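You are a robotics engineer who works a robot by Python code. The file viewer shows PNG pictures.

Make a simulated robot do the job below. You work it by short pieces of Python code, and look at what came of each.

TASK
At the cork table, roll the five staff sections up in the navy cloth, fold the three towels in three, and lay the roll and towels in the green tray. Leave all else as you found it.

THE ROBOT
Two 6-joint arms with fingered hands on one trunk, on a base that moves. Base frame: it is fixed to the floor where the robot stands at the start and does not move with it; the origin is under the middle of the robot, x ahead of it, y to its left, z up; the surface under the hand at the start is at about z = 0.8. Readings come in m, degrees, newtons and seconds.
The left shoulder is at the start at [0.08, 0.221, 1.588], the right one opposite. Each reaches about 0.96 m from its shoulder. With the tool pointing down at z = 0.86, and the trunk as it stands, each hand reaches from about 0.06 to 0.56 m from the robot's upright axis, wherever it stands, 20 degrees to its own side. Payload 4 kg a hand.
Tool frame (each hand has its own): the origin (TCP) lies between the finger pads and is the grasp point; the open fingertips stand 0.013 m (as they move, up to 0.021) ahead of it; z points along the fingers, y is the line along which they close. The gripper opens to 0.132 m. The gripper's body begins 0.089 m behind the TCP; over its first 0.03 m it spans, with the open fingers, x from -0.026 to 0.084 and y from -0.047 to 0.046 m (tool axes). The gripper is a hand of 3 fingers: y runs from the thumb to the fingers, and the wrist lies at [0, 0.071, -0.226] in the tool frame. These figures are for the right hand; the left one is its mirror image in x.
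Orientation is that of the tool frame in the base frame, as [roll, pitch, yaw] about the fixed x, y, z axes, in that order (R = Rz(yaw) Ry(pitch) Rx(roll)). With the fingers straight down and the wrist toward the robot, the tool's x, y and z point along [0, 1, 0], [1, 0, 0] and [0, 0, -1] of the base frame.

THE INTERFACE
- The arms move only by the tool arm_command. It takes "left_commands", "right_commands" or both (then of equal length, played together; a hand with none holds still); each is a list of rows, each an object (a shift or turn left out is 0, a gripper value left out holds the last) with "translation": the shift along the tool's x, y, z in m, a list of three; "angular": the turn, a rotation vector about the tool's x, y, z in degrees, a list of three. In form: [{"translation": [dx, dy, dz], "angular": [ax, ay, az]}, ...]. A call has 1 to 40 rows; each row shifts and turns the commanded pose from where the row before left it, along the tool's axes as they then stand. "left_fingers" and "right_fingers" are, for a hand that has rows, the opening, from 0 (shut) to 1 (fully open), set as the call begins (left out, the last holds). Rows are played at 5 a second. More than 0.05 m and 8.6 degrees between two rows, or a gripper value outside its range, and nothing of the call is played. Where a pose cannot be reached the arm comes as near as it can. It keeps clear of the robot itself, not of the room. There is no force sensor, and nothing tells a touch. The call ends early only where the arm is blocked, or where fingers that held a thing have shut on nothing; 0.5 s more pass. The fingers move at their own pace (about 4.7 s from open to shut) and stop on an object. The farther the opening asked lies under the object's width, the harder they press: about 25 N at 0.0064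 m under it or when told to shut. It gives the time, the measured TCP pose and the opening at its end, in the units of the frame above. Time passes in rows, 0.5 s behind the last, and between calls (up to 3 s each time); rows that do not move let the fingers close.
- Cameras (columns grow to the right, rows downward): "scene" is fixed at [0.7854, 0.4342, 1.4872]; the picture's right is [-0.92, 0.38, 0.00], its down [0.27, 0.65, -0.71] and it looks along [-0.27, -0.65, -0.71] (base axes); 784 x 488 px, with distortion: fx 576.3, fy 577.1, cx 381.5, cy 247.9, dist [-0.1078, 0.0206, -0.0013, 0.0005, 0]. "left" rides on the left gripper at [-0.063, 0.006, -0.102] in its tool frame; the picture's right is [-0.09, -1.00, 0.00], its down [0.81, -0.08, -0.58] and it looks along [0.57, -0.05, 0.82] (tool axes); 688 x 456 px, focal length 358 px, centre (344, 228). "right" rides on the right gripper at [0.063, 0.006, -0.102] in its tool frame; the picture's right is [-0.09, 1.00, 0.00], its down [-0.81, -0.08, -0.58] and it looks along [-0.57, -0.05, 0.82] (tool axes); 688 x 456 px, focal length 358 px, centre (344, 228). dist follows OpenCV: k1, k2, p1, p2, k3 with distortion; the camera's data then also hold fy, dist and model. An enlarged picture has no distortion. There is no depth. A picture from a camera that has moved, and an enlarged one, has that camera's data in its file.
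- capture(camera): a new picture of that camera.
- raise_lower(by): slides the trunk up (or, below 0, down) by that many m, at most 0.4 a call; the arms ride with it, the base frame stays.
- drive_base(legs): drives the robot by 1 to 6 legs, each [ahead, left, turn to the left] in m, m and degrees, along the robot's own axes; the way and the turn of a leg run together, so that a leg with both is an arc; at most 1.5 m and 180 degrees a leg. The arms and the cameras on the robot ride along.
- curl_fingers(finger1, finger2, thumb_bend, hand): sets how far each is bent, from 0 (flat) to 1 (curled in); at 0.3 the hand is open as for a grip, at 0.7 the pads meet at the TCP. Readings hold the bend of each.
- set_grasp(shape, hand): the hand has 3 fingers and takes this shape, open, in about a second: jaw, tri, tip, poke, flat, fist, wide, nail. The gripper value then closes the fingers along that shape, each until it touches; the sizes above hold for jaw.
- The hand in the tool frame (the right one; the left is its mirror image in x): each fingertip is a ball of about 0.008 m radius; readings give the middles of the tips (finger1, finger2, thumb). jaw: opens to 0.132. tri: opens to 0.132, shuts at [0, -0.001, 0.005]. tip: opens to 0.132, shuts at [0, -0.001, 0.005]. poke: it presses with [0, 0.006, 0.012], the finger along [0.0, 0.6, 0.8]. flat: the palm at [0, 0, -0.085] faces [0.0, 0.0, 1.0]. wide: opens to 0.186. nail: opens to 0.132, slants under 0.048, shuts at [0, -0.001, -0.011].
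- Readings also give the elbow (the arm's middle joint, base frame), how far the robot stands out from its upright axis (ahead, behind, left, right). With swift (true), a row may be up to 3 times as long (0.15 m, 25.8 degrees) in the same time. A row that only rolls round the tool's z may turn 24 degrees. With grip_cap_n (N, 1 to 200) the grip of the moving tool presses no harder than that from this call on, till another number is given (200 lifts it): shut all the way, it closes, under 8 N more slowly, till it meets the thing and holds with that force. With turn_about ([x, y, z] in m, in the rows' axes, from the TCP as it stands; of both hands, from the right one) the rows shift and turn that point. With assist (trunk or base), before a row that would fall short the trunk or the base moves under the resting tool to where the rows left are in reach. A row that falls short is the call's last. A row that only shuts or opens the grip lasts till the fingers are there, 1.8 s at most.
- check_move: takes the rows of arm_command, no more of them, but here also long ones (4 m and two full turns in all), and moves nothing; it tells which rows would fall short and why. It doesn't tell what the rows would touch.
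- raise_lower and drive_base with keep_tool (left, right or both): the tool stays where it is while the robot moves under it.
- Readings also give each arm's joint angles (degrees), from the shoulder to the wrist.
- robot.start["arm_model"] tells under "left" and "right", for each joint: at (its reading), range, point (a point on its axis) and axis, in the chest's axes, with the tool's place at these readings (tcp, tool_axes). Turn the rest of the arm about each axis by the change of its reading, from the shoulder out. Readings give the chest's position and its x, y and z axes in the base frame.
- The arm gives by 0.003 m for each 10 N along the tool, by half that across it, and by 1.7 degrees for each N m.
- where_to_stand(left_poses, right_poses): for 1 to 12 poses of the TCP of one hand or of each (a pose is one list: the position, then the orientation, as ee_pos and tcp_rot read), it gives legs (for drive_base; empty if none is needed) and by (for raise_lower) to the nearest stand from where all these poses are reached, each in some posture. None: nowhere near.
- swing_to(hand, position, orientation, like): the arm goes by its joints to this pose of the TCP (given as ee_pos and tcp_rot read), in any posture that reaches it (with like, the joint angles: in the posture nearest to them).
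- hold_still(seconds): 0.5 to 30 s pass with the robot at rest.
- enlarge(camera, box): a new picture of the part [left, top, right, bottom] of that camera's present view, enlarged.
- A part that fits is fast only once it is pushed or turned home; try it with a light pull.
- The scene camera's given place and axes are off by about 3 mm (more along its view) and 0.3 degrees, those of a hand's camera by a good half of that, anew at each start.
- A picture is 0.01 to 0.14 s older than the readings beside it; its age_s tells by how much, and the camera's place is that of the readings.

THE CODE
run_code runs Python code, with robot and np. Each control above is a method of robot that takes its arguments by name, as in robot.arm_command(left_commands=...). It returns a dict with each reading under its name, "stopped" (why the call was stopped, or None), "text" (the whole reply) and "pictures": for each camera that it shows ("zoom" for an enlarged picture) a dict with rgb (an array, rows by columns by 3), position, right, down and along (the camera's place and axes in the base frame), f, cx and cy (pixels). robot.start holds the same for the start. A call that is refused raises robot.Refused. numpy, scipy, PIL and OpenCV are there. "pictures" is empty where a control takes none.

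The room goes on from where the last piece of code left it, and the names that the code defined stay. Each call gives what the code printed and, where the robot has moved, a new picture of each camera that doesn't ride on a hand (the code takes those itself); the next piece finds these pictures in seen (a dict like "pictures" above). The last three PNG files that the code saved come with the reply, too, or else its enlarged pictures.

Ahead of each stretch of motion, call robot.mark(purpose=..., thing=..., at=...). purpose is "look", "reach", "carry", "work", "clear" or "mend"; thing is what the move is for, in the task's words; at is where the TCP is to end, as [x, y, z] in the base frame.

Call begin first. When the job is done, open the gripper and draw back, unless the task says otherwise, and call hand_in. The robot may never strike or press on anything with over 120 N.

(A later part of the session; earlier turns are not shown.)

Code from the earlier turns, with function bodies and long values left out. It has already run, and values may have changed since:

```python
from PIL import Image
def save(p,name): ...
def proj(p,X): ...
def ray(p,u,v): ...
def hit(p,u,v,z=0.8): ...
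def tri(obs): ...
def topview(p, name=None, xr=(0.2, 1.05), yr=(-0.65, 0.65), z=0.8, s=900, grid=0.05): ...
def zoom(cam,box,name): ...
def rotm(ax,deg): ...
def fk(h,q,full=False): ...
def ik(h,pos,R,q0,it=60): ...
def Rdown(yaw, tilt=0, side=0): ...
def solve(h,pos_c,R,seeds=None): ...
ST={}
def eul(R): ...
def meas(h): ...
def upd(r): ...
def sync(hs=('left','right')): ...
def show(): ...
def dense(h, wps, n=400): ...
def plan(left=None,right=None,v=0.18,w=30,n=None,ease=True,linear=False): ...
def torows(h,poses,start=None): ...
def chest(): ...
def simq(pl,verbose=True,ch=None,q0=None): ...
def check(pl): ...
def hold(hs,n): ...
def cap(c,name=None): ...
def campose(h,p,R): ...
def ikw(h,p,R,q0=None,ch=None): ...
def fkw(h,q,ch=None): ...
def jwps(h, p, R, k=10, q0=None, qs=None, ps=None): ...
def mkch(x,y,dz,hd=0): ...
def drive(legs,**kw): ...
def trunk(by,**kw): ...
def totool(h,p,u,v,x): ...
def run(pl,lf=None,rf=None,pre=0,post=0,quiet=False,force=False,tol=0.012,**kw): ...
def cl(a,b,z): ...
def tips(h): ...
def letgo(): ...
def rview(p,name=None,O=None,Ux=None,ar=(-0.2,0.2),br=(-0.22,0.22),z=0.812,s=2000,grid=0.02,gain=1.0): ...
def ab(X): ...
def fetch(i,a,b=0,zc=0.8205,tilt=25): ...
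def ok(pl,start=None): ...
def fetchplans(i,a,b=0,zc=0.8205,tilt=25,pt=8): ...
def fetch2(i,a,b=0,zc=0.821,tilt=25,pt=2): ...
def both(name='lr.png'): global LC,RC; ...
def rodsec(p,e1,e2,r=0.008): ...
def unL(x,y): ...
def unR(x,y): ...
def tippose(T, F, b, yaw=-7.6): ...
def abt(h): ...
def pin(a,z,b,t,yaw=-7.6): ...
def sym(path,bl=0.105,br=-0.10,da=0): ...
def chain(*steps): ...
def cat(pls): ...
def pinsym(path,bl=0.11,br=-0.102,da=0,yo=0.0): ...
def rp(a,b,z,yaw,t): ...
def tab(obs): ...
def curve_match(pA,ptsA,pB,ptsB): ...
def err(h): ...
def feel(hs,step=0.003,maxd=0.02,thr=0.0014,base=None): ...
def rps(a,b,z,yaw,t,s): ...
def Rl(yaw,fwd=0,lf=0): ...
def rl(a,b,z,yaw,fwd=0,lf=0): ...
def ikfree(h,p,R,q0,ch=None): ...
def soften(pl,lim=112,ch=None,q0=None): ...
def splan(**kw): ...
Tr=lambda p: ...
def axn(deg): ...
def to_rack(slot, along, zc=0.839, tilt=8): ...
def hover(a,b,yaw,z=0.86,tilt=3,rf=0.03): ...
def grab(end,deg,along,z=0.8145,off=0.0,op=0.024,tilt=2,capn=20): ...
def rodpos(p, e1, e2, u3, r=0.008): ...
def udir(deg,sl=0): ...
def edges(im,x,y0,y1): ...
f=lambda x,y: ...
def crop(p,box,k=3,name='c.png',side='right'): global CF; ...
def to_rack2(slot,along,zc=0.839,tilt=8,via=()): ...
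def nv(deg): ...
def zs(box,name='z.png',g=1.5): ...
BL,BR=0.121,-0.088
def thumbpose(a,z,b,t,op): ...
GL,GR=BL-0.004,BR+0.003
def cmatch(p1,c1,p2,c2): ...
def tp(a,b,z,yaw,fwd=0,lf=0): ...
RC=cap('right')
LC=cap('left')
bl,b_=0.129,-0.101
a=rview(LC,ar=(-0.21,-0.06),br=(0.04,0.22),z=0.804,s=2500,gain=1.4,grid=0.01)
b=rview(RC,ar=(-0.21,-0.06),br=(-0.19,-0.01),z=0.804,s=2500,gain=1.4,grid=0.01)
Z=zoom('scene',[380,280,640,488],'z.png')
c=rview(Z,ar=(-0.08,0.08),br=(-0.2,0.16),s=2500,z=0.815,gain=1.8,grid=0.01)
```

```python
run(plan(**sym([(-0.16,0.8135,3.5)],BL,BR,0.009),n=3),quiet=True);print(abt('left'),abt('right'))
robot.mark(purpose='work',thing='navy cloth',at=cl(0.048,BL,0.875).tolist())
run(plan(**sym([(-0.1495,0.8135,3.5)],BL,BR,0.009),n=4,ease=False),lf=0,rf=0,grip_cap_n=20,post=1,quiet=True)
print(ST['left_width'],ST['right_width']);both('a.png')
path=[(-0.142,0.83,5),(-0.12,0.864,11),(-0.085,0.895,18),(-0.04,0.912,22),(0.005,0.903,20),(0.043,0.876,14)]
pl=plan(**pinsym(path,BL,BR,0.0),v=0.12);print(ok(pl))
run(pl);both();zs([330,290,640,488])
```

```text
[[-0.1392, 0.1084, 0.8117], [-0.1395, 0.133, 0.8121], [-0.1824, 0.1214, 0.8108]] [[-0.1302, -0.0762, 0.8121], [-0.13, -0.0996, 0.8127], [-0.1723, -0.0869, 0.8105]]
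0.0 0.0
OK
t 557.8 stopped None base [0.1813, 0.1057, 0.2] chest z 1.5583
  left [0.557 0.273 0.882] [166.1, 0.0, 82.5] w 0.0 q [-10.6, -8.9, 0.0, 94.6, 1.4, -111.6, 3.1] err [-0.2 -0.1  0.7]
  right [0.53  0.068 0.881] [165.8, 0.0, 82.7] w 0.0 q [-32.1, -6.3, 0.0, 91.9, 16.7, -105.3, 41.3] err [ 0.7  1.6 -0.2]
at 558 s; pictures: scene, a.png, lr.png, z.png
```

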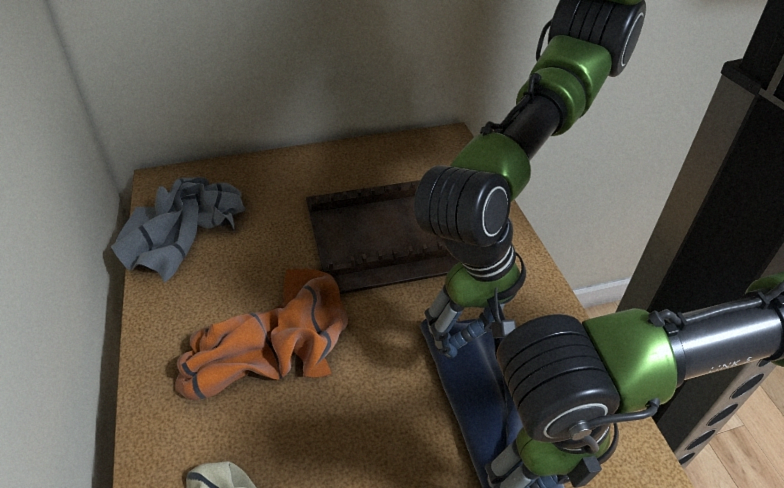

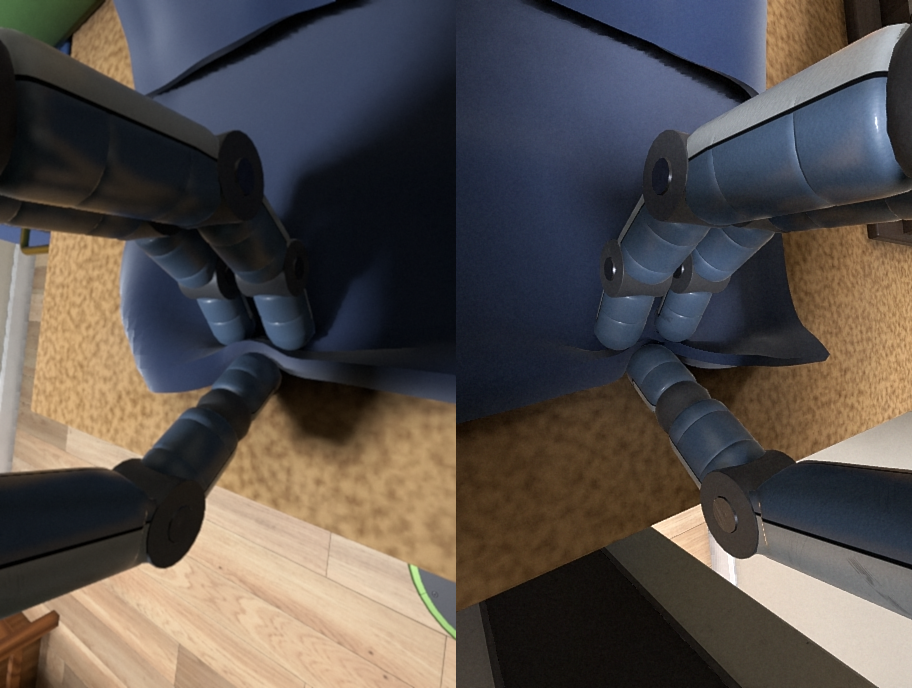

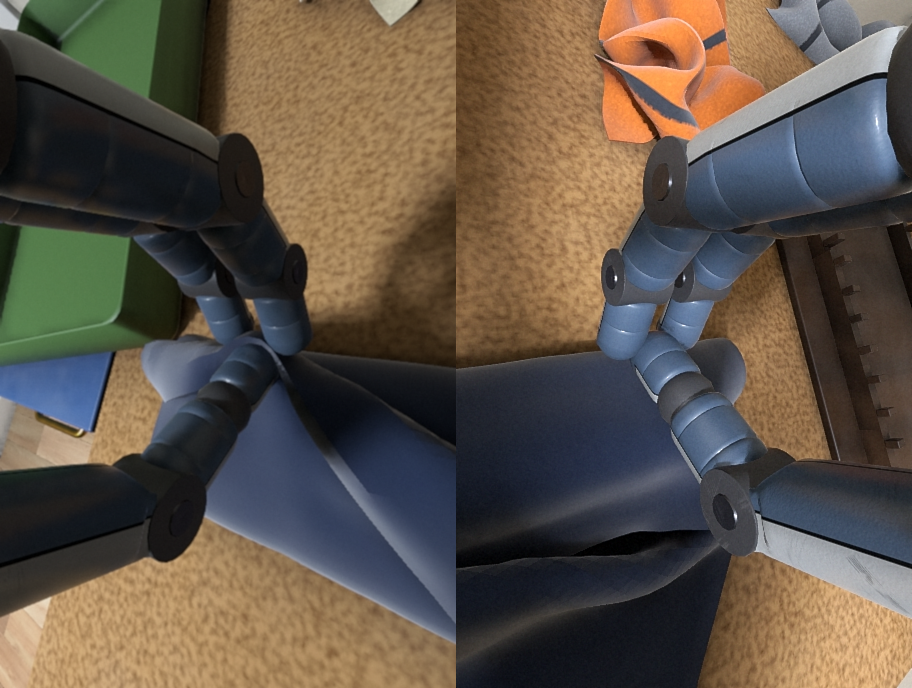

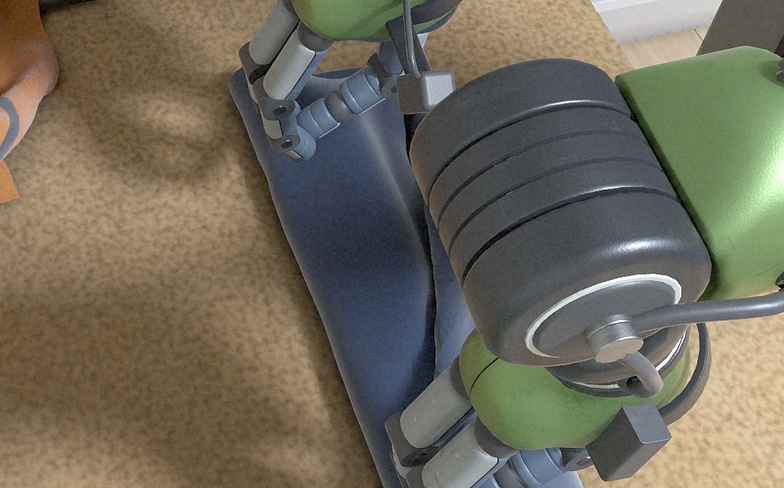

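```python
robot.mark(purpose='mend',thing='navy cloth',at=cl(-0.15,BR,0.82).tolist())
path=[(0.005,0.903,20),(-0.045,0.908,22),(-0.095,0.885,17),(-0.132,0.848,10)]
pl=splan(left=pinsym(path,BL,BR)['left'],right=[rp(0.0,BR,0.905,-7.6,20),rp(-0.045,BR,0.912,-7.6,21),rp(-0.09,BR,0.9,-7.6,17),rp(-0.12,BR,0.885,-7.6,12)],v=0.14)
run(pl,rf=0.032,quiet=True);both();Z=zs([380,280,680,488])
rview(RC,'v2.png',ar=(-0.2,0.0),br=(-0.2,0.0),s=3000,z=0.81,gain=1.9,grid=0.01)
```

```text
at 560 s; pictures: scene, lr.png, z.png, v2.png
```

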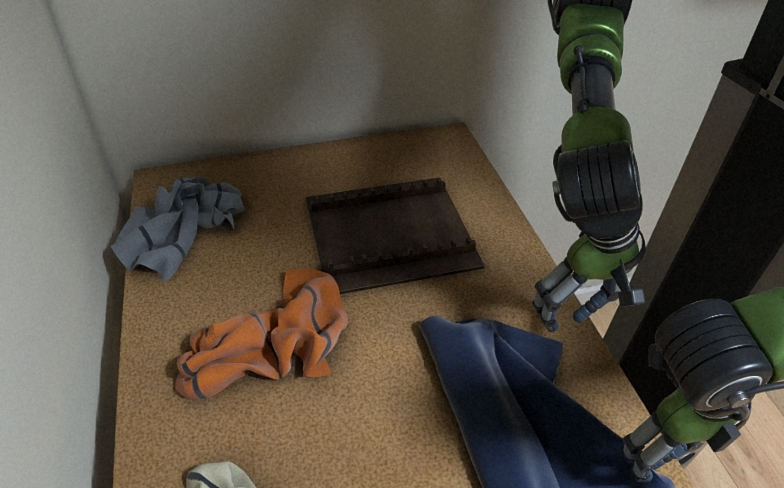

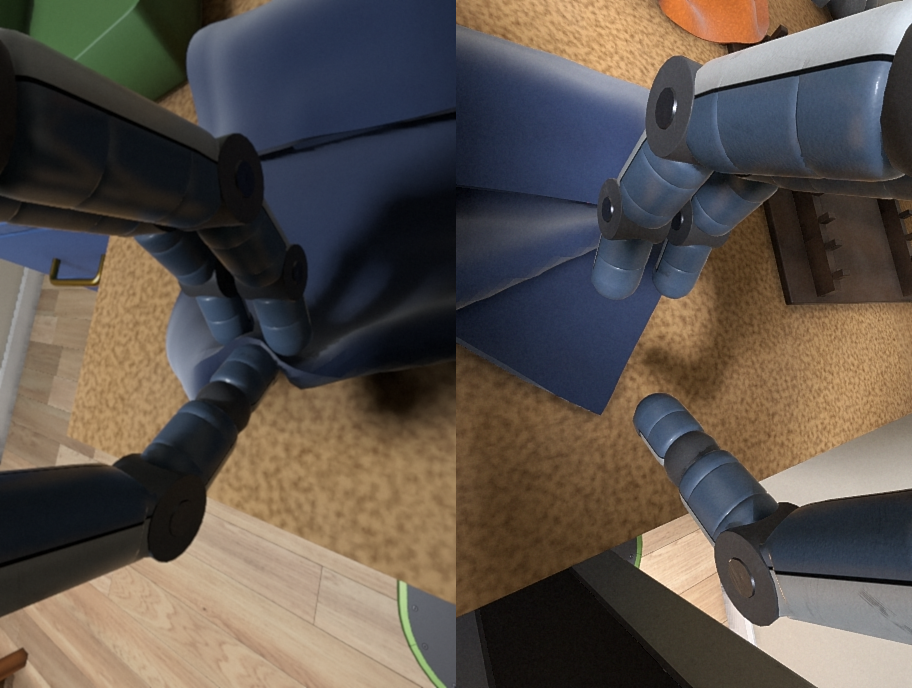

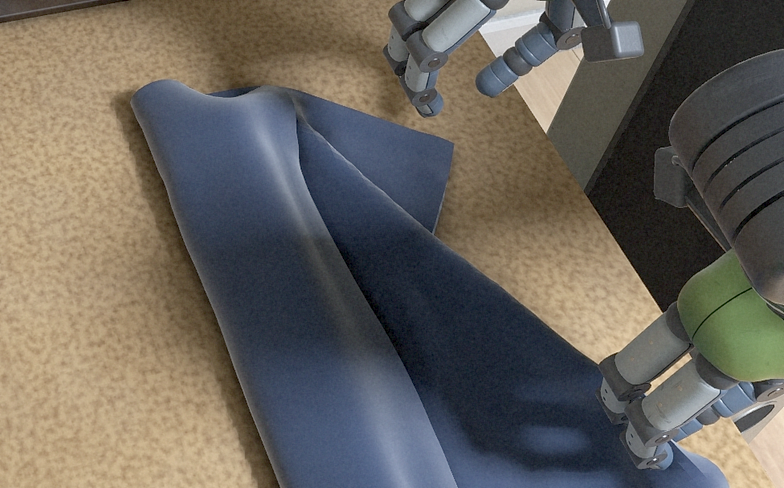

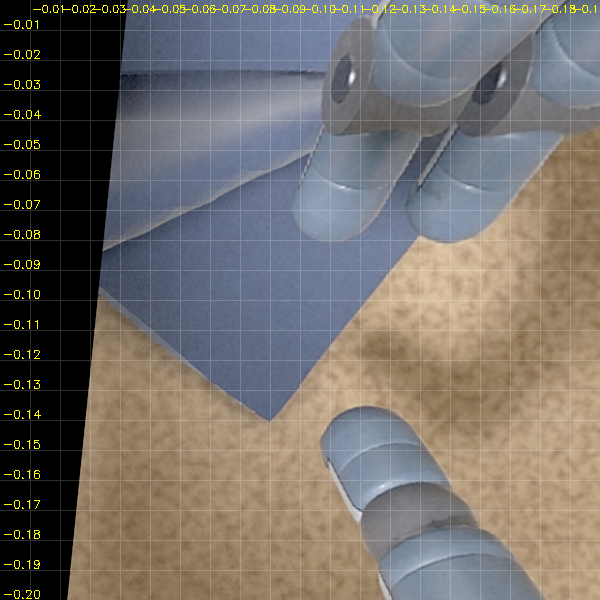

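```python
n_=nv(-38);E=np.array([-0.118,-0.0615])+np.array([-0.001,0]);t_=E+0.013*n_;e_=t_+0.013*n_;yw=-45.6
run(splan(right=[rp(t_[0]-0.003,t_[1]-0.003,0.845,-38,6),rp(t_[0],t_[1],0.8133,yw,3.5)],v=0.1,w=35),rf=0.034,quiet=True);print(abt('right'),err('right'))
run(plan(right=[rp(e_[0],e_[1],0.8133,yw,3.5)],n=5,ease=False),rf=0,grip_cap_n=22,post=1,quiet=True);print(ST['right_width'],ST['right_fingertips']);both('a.png')
run(splan(right=[pin(-0.108,0.828,-0.095,6,-35),pin(-0.124,0.848,-0.122,10,-12)],v=0.08),quiet=True);both();Z=zs([380,280,680,488])
```

```text
[[-0.0818, -0.0745, 0.8118], [-0.0964, -0.0933, 0.8112], [-0.1294, -0.0521, 0.8096]] [0.    0.001 0.002]
0.0011 [[0.0117, 0.0077, 0.0064], [-0.0125, 0.0079, 0.0058], [-0.0002, -0.013, 0.0048]]
at 566 s; pictures: scene, a.png, lr.png, z.png
```

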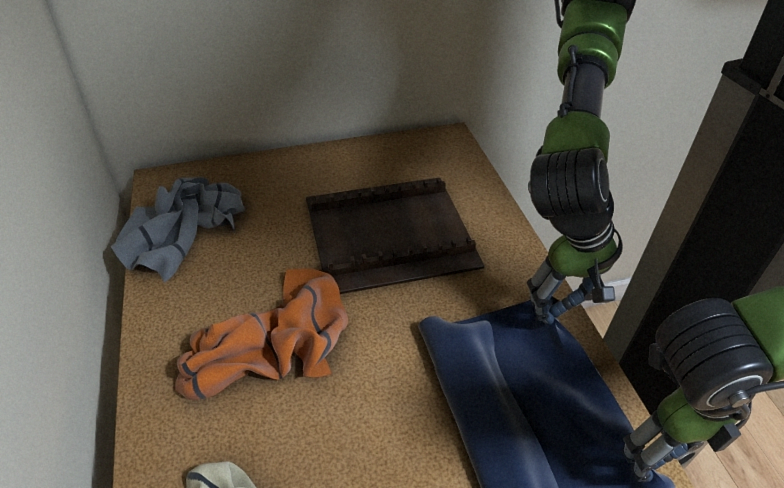

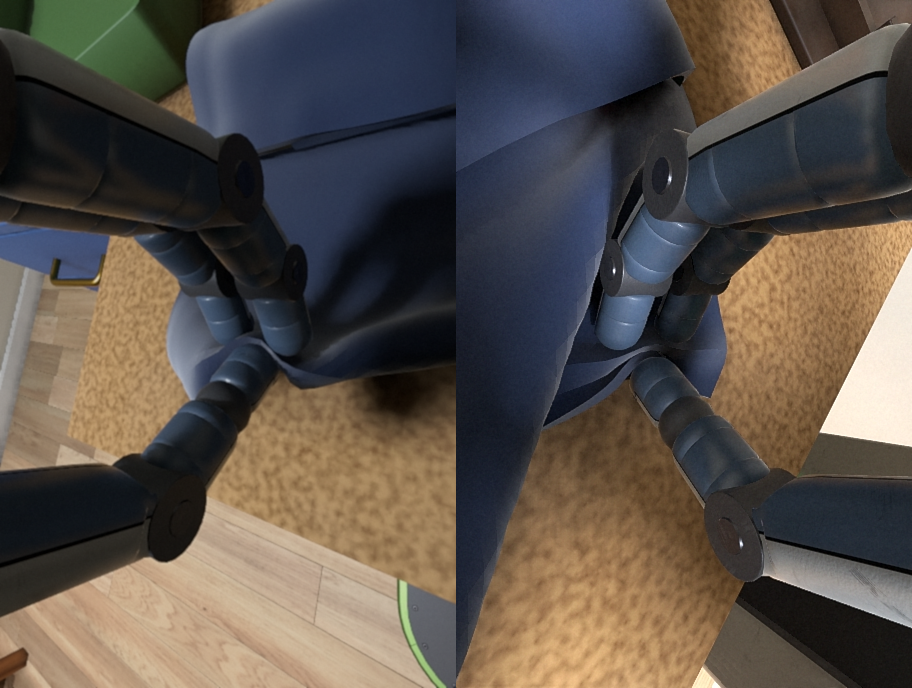

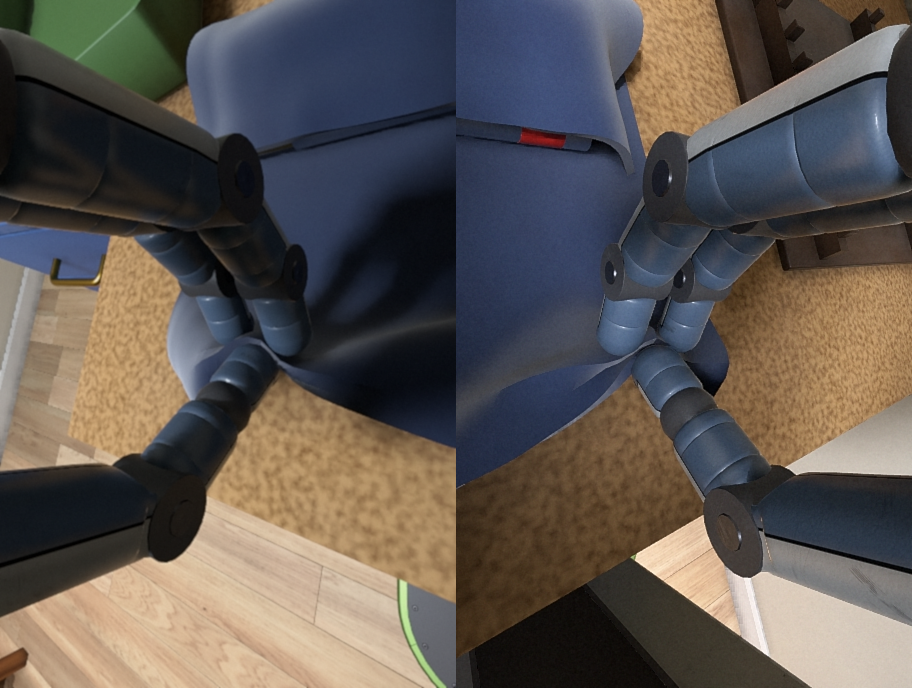

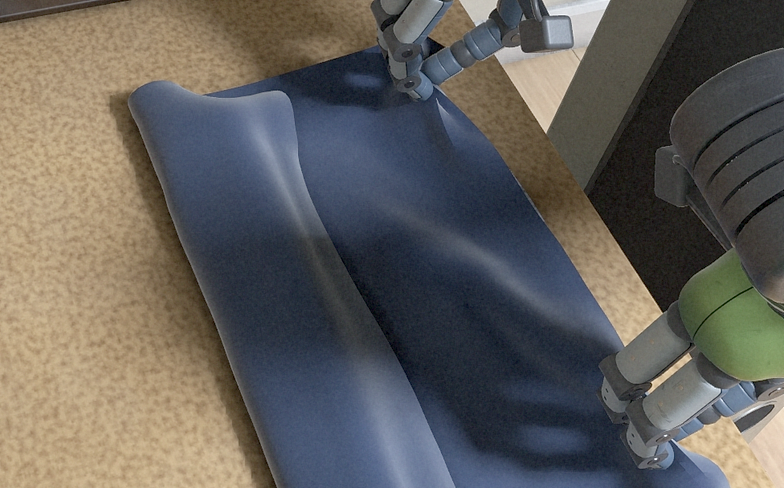

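```python
BR3=-0.124
pL_=[(-0.112,0.872,13),(-0.08,0.898,18),(-0.04,0.912,22),(0.005,0.904,20),(0.045,0.877,14)]
pR_=[(-0.102,0.868,13),(-0.075,0.889,18),(-0.04,0.899,21),(-0.002,0.893,19),(0.031,0.871,14)]
pl=plan(left=pinsym(pL_,BL,BR3)['left'],right=pinsym(pR_,BL,BR3)['right'],v=0.11);print(ok(pl))
robot.mark(purpose='work',thing='navy cloth',at=cl(0.045,BL,0.88).tolist())
run(pl,quiet=True);both();zs([330,290,640,488])
a=rview(LC,ar=(-0.07,0.11),br=(0.04,0.24),z=0.815,s=2500,gain=1.6,grid=0.01);b=rview(RC,ar=(-0.07,0.11),br=(-0.22,-0.02),z=0.815,s=2500,gain=1.6,grid=0.01)
Image.fromarray(np.hstack([a[:450],b[:450]])).save('tl.png')
```

```text
OK
at 569 s; pictures: scene, lr.png, z.png, tl.png
```

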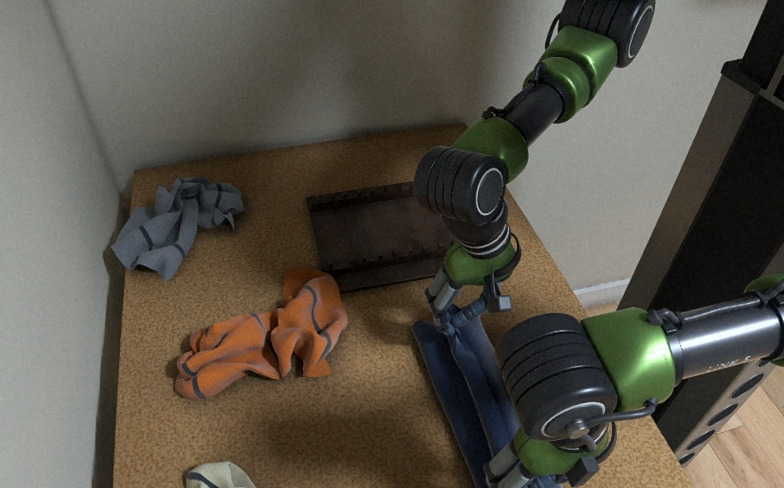

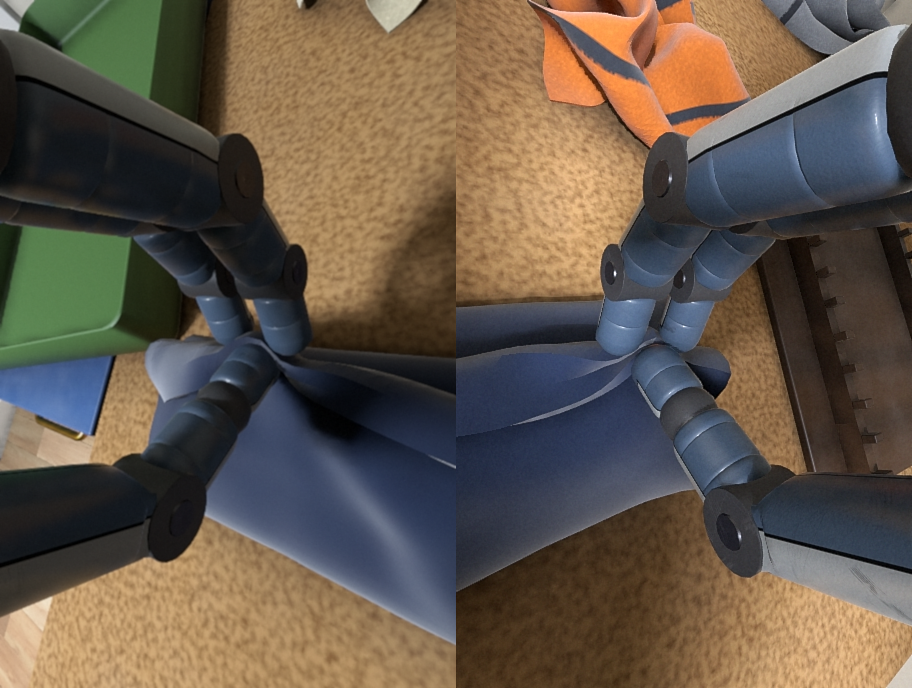

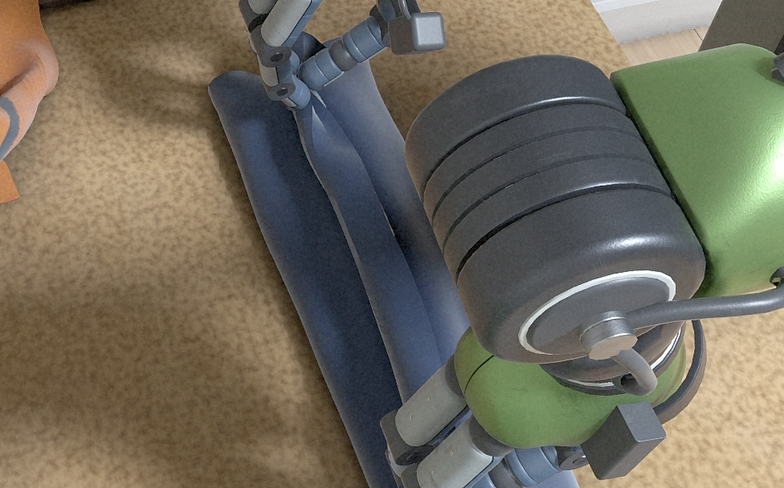

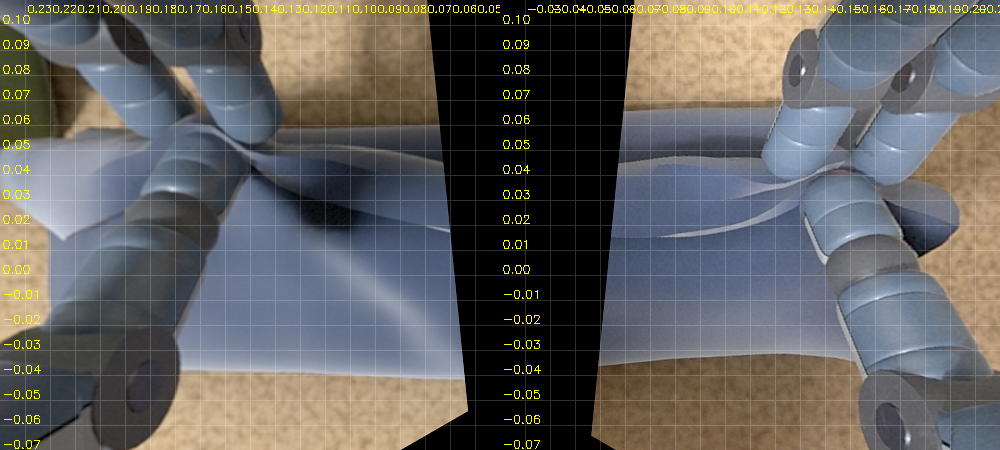

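```python
import inspect, linecache
show()
print(abt('left'),abt('right'))
both('both.png')
p=cap('scene');Image.fromarray(p['rgb']).resize((1568,976),Image.LANCZOS).save('scene.png')
```

```text
t 569.3 stopped None base [0.1813, 0.1057, 0.2] chest z 1.5583
  left [0.559 0.272 0.883] [166.0, 0.0, 82.4] w 0.0 q [-10.7, -8.7, 0.0, 94.6, 1.3, -111.7, 3.1] err [-0.1 -0.7  1. ]
  right [0.513 0.033 0.876] [166.0, -0.1, 82.6] w 0.0017 q [-28.2, -10.9, 0.0, 95.4, 15.4, -105.4, 37.2] err [ 0.8  1.  -0.2]
[[0.0506, 0.1085, 0.8796], [0.0522, 0.132, 0.8789], [0.0381, 0.1198, 0.8779]] [[0.0373, -0.1108, 0.8727], [0.035, -0.1348, 0.8726], [0.0222, -0.1234, 0.8724]]
at 569 s; pictures: both.png, scene.png
```

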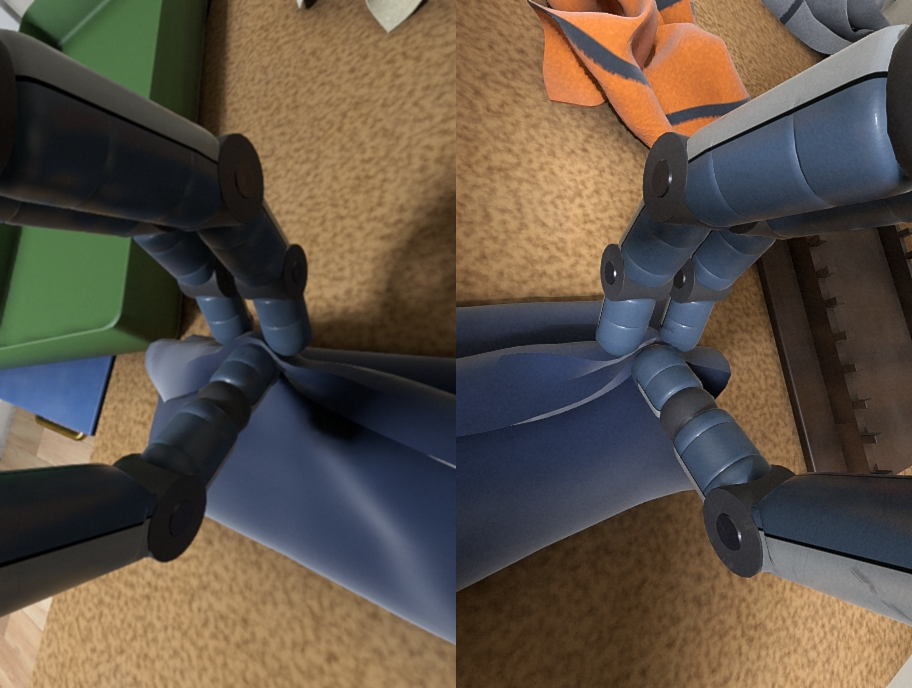

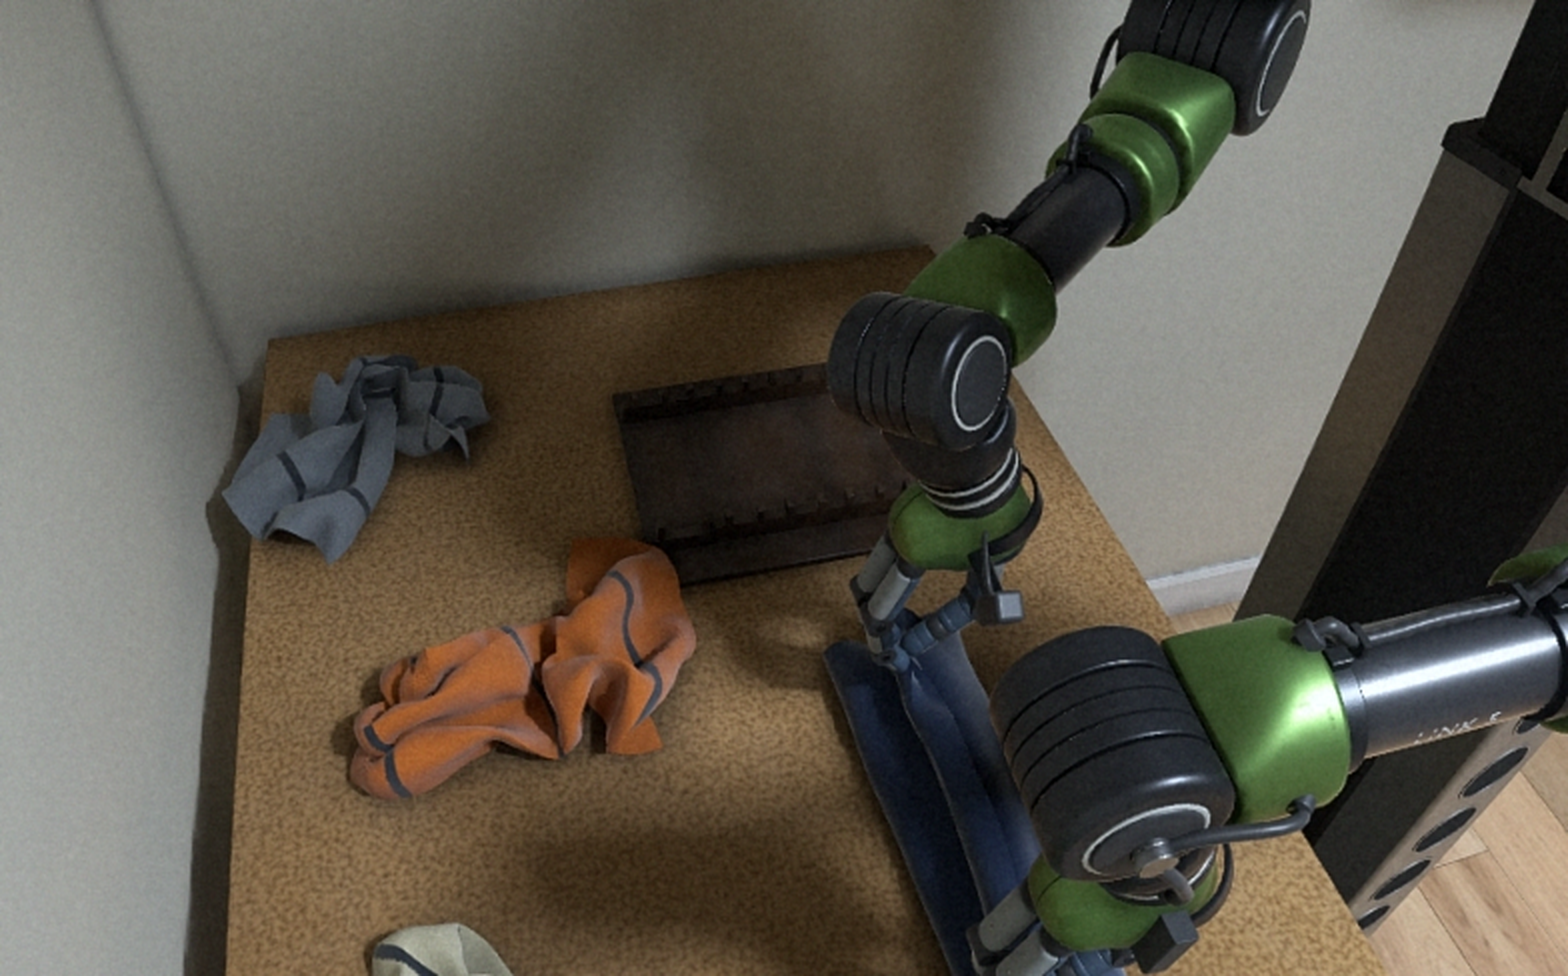

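```python
ks=sorted([k for k in linecache.cache if k.startswith('code')],key=lambda s:int(''.join(c for c in s if c.isdigit()) or 0))
print(ks[-8:])
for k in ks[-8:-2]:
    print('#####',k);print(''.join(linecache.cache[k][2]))
z=zs([390,280,600,488],'z.png',1.8)
```

```text
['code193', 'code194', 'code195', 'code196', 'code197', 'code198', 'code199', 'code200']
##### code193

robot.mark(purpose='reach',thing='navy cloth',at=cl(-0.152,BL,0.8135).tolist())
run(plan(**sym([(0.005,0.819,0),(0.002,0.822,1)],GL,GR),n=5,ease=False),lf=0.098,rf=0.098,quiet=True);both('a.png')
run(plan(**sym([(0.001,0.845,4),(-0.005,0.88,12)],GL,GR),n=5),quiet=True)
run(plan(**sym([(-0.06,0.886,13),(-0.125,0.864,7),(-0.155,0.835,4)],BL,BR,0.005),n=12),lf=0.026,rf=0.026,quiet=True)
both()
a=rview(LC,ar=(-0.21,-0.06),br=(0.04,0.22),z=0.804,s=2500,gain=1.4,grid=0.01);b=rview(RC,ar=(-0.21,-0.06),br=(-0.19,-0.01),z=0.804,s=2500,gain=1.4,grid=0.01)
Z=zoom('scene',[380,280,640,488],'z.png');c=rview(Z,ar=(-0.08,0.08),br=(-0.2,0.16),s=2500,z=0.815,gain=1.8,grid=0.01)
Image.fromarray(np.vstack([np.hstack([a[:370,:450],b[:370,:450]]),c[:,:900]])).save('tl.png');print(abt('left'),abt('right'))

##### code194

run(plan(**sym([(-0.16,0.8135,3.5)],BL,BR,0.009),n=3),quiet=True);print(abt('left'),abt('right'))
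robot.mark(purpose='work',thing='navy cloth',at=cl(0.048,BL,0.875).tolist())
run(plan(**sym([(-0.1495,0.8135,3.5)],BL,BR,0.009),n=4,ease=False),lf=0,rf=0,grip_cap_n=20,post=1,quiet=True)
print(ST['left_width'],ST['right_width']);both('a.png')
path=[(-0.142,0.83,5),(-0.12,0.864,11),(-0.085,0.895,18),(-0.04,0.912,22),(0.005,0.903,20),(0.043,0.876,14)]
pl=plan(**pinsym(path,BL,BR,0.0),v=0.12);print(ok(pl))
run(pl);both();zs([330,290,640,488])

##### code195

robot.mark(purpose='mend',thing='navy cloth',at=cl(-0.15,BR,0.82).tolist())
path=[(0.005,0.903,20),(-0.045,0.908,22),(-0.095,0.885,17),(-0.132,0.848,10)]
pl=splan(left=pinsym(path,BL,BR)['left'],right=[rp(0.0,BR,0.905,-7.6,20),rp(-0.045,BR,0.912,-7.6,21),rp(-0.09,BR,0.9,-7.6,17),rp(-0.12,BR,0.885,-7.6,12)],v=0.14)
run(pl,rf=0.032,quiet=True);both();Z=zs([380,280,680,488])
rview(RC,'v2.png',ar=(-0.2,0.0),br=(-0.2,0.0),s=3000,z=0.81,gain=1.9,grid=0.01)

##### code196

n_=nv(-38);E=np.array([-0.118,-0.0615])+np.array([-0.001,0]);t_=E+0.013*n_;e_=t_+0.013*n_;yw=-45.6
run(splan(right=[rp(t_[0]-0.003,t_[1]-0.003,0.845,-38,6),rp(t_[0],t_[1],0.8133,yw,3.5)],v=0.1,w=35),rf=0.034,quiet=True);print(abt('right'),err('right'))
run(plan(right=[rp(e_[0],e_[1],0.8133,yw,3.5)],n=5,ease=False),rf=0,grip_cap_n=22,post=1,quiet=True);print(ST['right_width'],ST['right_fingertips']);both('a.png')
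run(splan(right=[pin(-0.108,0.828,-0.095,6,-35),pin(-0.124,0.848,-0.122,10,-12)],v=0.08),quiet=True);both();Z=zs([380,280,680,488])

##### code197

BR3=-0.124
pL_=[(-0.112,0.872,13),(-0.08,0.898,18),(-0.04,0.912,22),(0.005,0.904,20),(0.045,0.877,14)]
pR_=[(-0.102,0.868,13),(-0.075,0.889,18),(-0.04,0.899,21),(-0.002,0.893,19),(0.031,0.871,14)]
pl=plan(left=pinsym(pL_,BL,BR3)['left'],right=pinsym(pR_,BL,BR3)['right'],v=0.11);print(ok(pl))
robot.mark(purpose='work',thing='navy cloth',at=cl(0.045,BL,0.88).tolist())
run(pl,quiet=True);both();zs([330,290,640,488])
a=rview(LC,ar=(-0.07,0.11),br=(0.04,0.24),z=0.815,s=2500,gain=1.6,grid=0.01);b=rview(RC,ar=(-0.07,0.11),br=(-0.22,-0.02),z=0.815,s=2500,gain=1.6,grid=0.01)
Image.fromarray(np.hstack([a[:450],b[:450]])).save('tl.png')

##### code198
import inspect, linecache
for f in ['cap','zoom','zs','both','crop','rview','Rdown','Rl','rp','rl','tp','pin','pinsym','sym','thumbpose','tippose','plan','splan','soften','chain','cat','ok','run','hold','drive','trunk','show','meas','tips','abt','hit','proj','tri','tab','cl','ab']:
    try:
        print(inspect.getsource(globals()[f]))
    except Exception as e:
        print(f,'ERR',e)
at 569 s; pictures: z.png
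```

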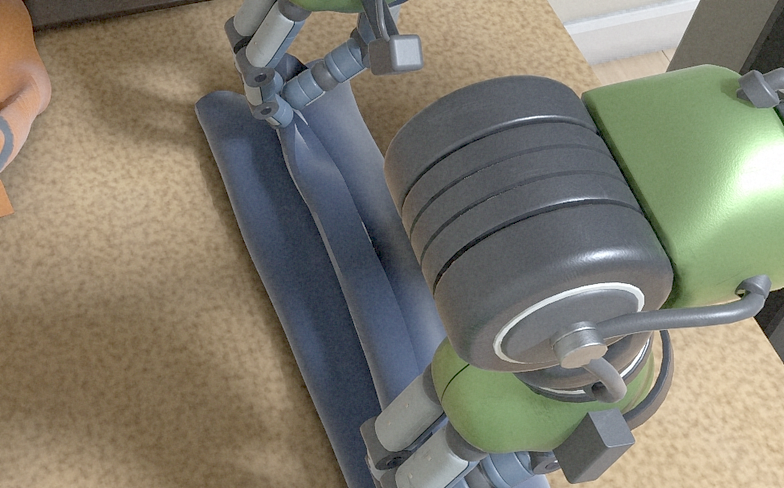

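```python
robot.mark(purpose='work',thing='navy cloth',at=cl(0.06,BL,0.855).tolist())
pl=plan(left=pinsym([(0.054,0.867,9),(0.060,0.854,3)],BL,BR3)['left'],right=pinsym([(0.040,0.863,9),(0.046,0.853,3)],BL,BR3)['right'],v=0.06);print(ok(pl))
run(pl,quiet=True);both();zs([390,280,600,488],'z.png',1.8);print(abt('left'),abt('right'),err('left'),err('right'))
```

```text
left hand would fall short: row 3 (row 3: joint 5 at its end (1 is at the shoulder); short by 0.003 m and 3.0 degrees; no clear posture reaches the last pose from here; it does with the base 0.0 m ahead and 0.1 to the left; it does with the tool turned by [9.0
left n 4 maxerr 0.0125@3 qmin [ -11.   -7.    0.   77.    1. -115.    3.] qmax [ -10.    2.    0.   92.    2. -112.    3.] maxstep 7.0 end elbow/wrist [[0.31, 0.32, 1.19], [0.63, 0.26, 1.09]]
right n 4 maxerr 0.0002@3 qmin [ -27.  -10.    0.   82.   16. -112.   32.] qmax [ -22.   -2.    0.   94.   19. -106.   36.] maxstep 5.0 end elbow/wrist [[0.28, -0.1, 1.18], [0.59, 0.02, 1.09]]
Traceback (most recent call last):
  File "code201", line 3, in <module>
    run(pl,quiet=True);both();zs([390,280,600,488],'z.png',1.8);print(abt('left'),abt('right'),err('left'),err('right'))
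    ~~~^^^^^^^^^^^^^^^
  File "code14", line 13, in run
    simq(pl);raise RuntimeError(t[:700])
             ^^^^^^^^^^^^^^^^^^^^^^^^^^^
RuntimeError: left hand would fall short: row 3 (row 3: joint 5 at its end (1 is at the shoulder); short by 0.003 m and 3.0 degrees; no clear posture reaches the last pose from here; it does with the base 0.0 m ahead and 0.1 to the left; it does with the tool turned by [9.0, -12.0, 1.0] degrees about the base axes; with assist the robot looks for a place from which the rows are in reach)
left fingertips at the last pose, as now bent (base frame): [[0.579, 0.258, 0.855], [0.584, 0.282, 0.854], [0.568, 0.272, 0.855]]
right fingertips at the last pose, as now bent (base frame): [[0.537, 0.042, 0.853], [0.532, 0.019, 0.854], [0.52, 0.032, 0.855]]
at 569 s; pictures: scene
```

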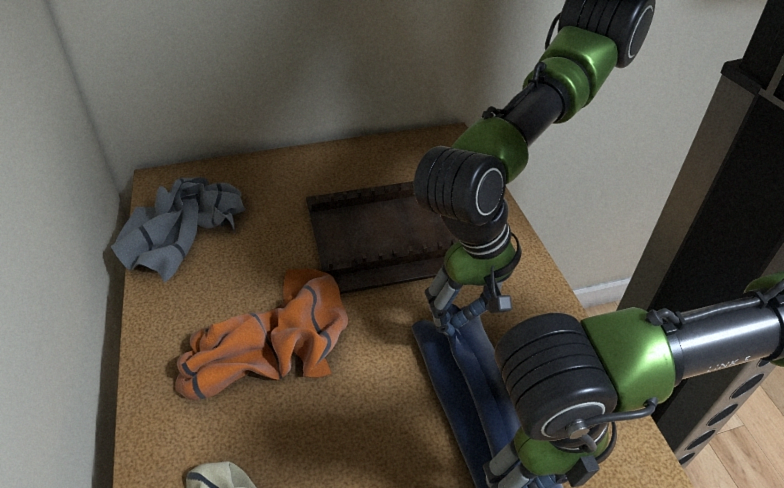

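```python
pl=splan(left=pinsym([(0.054,0.867,12),(0.060,0.854,9)],BL,BR3)['left'],right=pinsym([(0.040,0.863,11),(0.046,0.853,8)],BL,BR3)['right'],v=0.06);print(ok(pl))
run(pl,quiet=True);both();zs([390,280,600,488],'z.png',1.8);print(abt('left'),abt('right'),err('left'),err('right'))
```

```text
OK
[[0.0657, 0.1095, 0.8561], [0.0672, 0.133, 0.8552], [0.0531, 0.1208, 0.8554]] [[0.0523, -0.1105, 0.8543], [0.0499, -0.1345, 0.8544], [0.0372, -0.123, 0.8556]] [-0.     0.     0.001] [0.001 0.001 0.   ]
at 571 s; pictures: scene, lr.png, z.png
```

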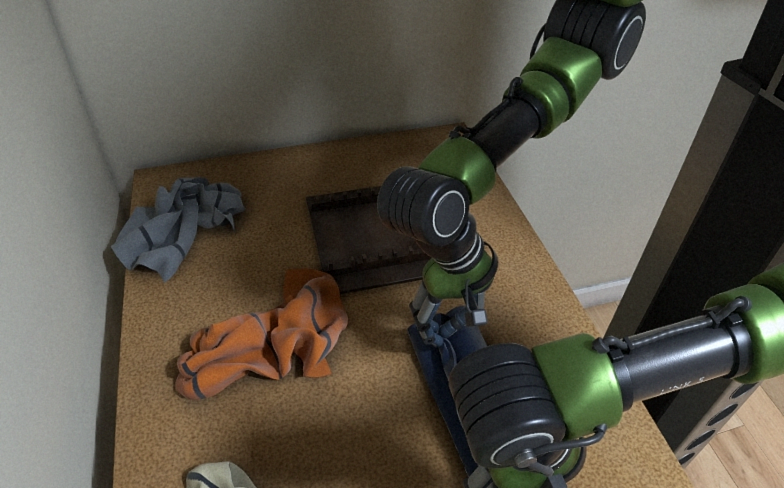

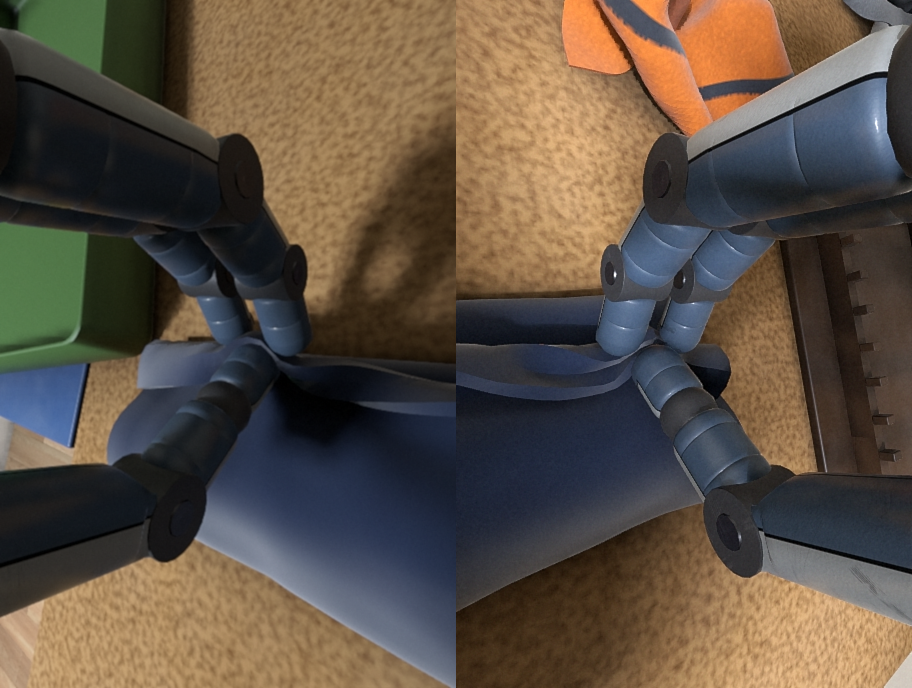

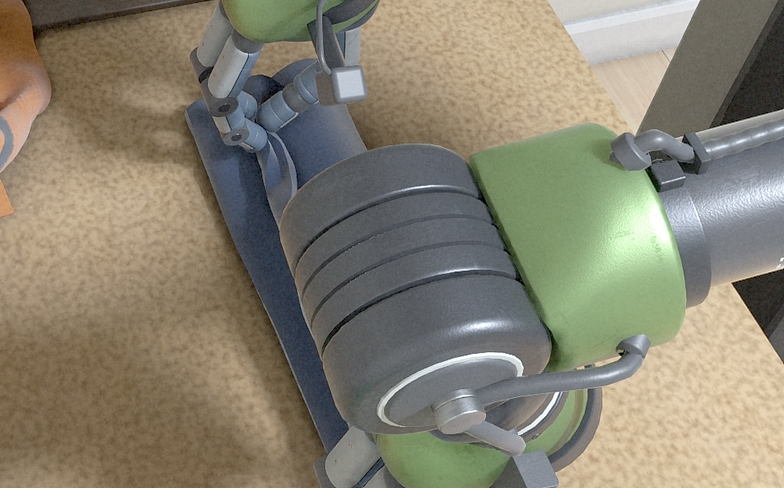

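```python
Z=zoom('scene',[390,280,600,488],'z.png')
for (u,v) in [(187,108),(215,190),(260,290),(320,440)]:
    print('far',[ab(hit(Z,u,v,z)).round(3).tolist() for z in (0.81,0.82)])
for (x,y) in [(470,298),(590,297)]:
    print('R far',[ab(hit(RC,*unR(x,y),z)).round(3).tolist() for z in (0.81,0.82)])
for (x,y) in [(460,605),(600,540),(700,500)]:
    print('R near',[ab(hit(RC,*unR(x,y),z)).round(3).tolist() for z in (0.82,0.835)])
for (x,y) in [(200,545),(320,610),(450,680)]:
    print('L near',[ab(hit(LC,*unL(x,y),z)).round(3).tolist() for z in (0.82,0.835)])
print(ab(LC['position']),ab(RC['position']))
crop(RC,(456,260,760,560),3,'c.png','right');crop(LC,(90,280,456,600),3,'c2.png','left')
```

```text
far [[0.077, -0.175, 0.81], [0.08, -0.168, 0.82]]
far [[0.079, -0.11, 0.81], [0.081, -0.104, 0.82]]
far [[0.074, -0.039, 0.81], [0.077, -0.034, 0.82]]
far [[0.073, 0.052, 0.81], [0.075, 0.056, 0.82]]
R far [[0.074, -0.073, 0.81], [0.072, -0.072, 0.82]]
R far [[0.074, -0.119, 0.81], [0.071, -0.115, 0.82]]
R near [[-0.025, -0.06, 0.82], [-0.018, -0.06, 0.835]]
R near [[-0.023, -0.105, 0.82], [-0.017, -0.1, 0.835]]
R near [[-0.024, -0.153, 0.82], [-0.018, -0.143, 0.835]]
L near [[-0.032, 0.154, 0.82], [-0.023, 0.144, 0.835]]
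L near [[-0.032, 0.097, 0.82], [-0.023, 0.093, 0.835]]
L near [[-0.032, 0.056, 0.82], [-0.024, 0.056, 0.835]]
[0.048 0.058 0.962] [ 0.037 -0.06   0.96 ]
at 571 s; pictures: z.png, c.png, c2.png
```

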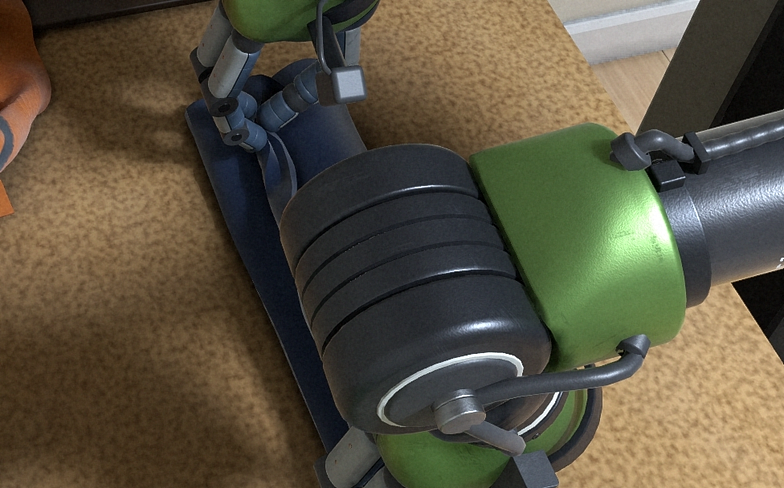

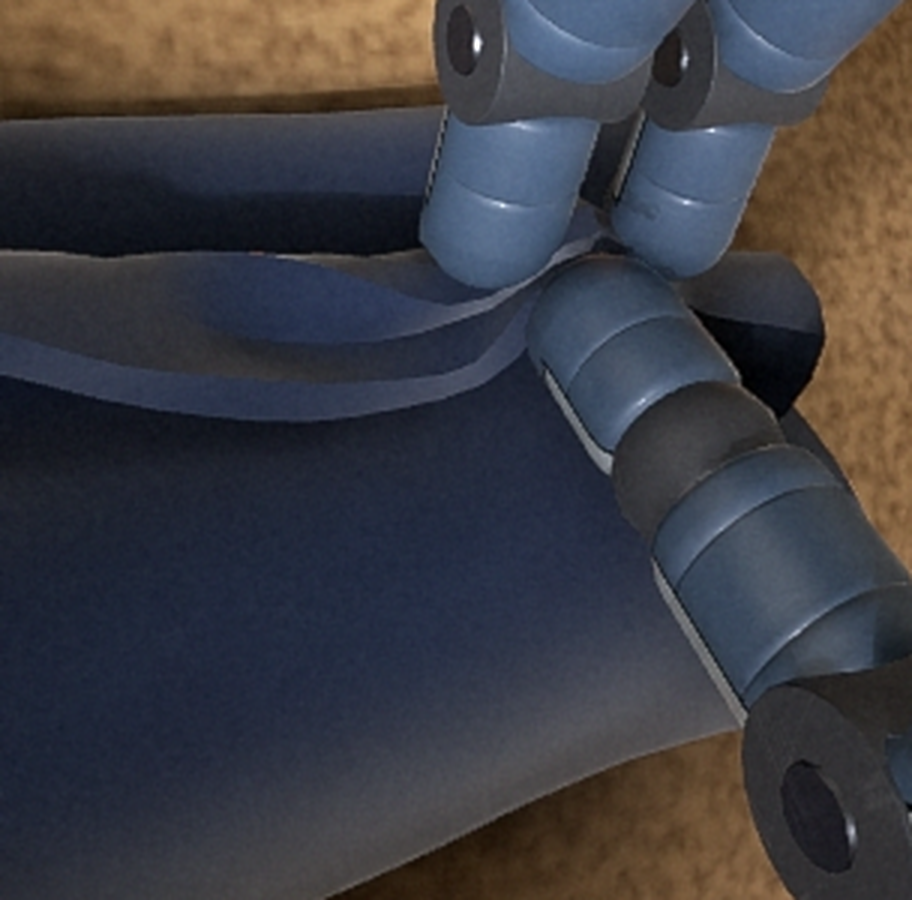

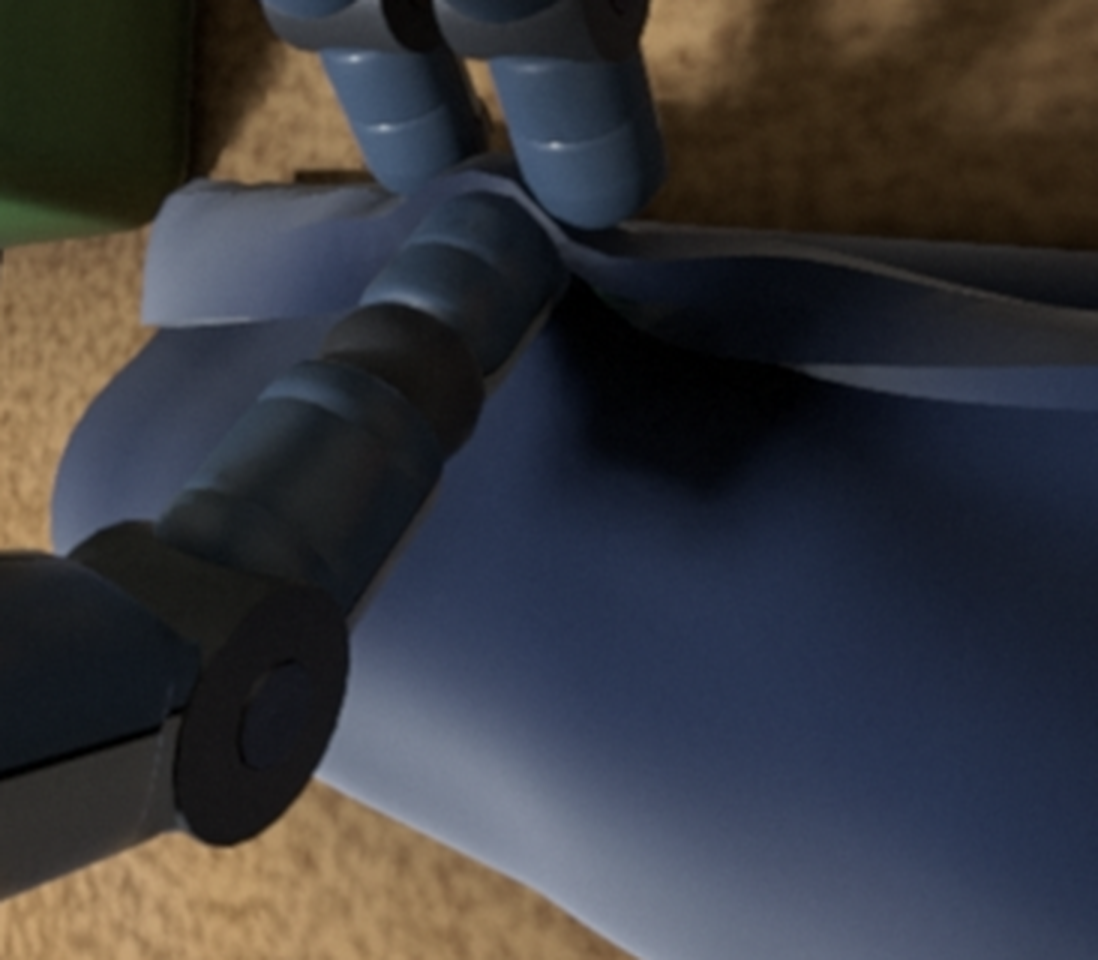

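```python
op=0.026
pL=[(0.050,0.853,9),(0.064,0.846,8),(0.080,0.836,7),(0.092,0.822,6),(0.104,0.816,6)]
pR=[(0.035,0.852,8),(0.058,0.846,7),(0.078,0.836,6),(0.092,0.822,5),(0.104,0.816,5)]
p0=plan(left=[thumbpose(0.049,0.855,BL,9,op)],right=[thumbpose(0.033,0.855,BR3,8,op)],n=4,ease=False)
run(p0,lf=op,rf=op,quiet=True);both('a.png')
pl=splan(left=[thumbpose(a,z,BL,t,op) for a,z,t in pL[1:]],right=[thumbpose(a,z,BR3,t,op) for a,z,t in pR[1:]],v=0.06);print(ok(pl))
run(pl,quiet=True);both();zs([390,280,600,488],'z.png',1.8);print(abt('left'),abt('right'),err('left'),err('right'))
```

```text
OK
[[0.1465, 0.1089, 0.8186], [0.1464, 0.1328, 0.8207], [0.1036, 0.1211, 0.8165]] [[0.1466, -0.1105, 0.8186], [0.1463, -0.1343, 0.8182], [0.1035, -0.1227, 0.8158]] [0.001 0.    0.   ] [ 0.001  0.001 -0.001]
at 574 s; pictures: scene, a.png, lr.png, z.png
```

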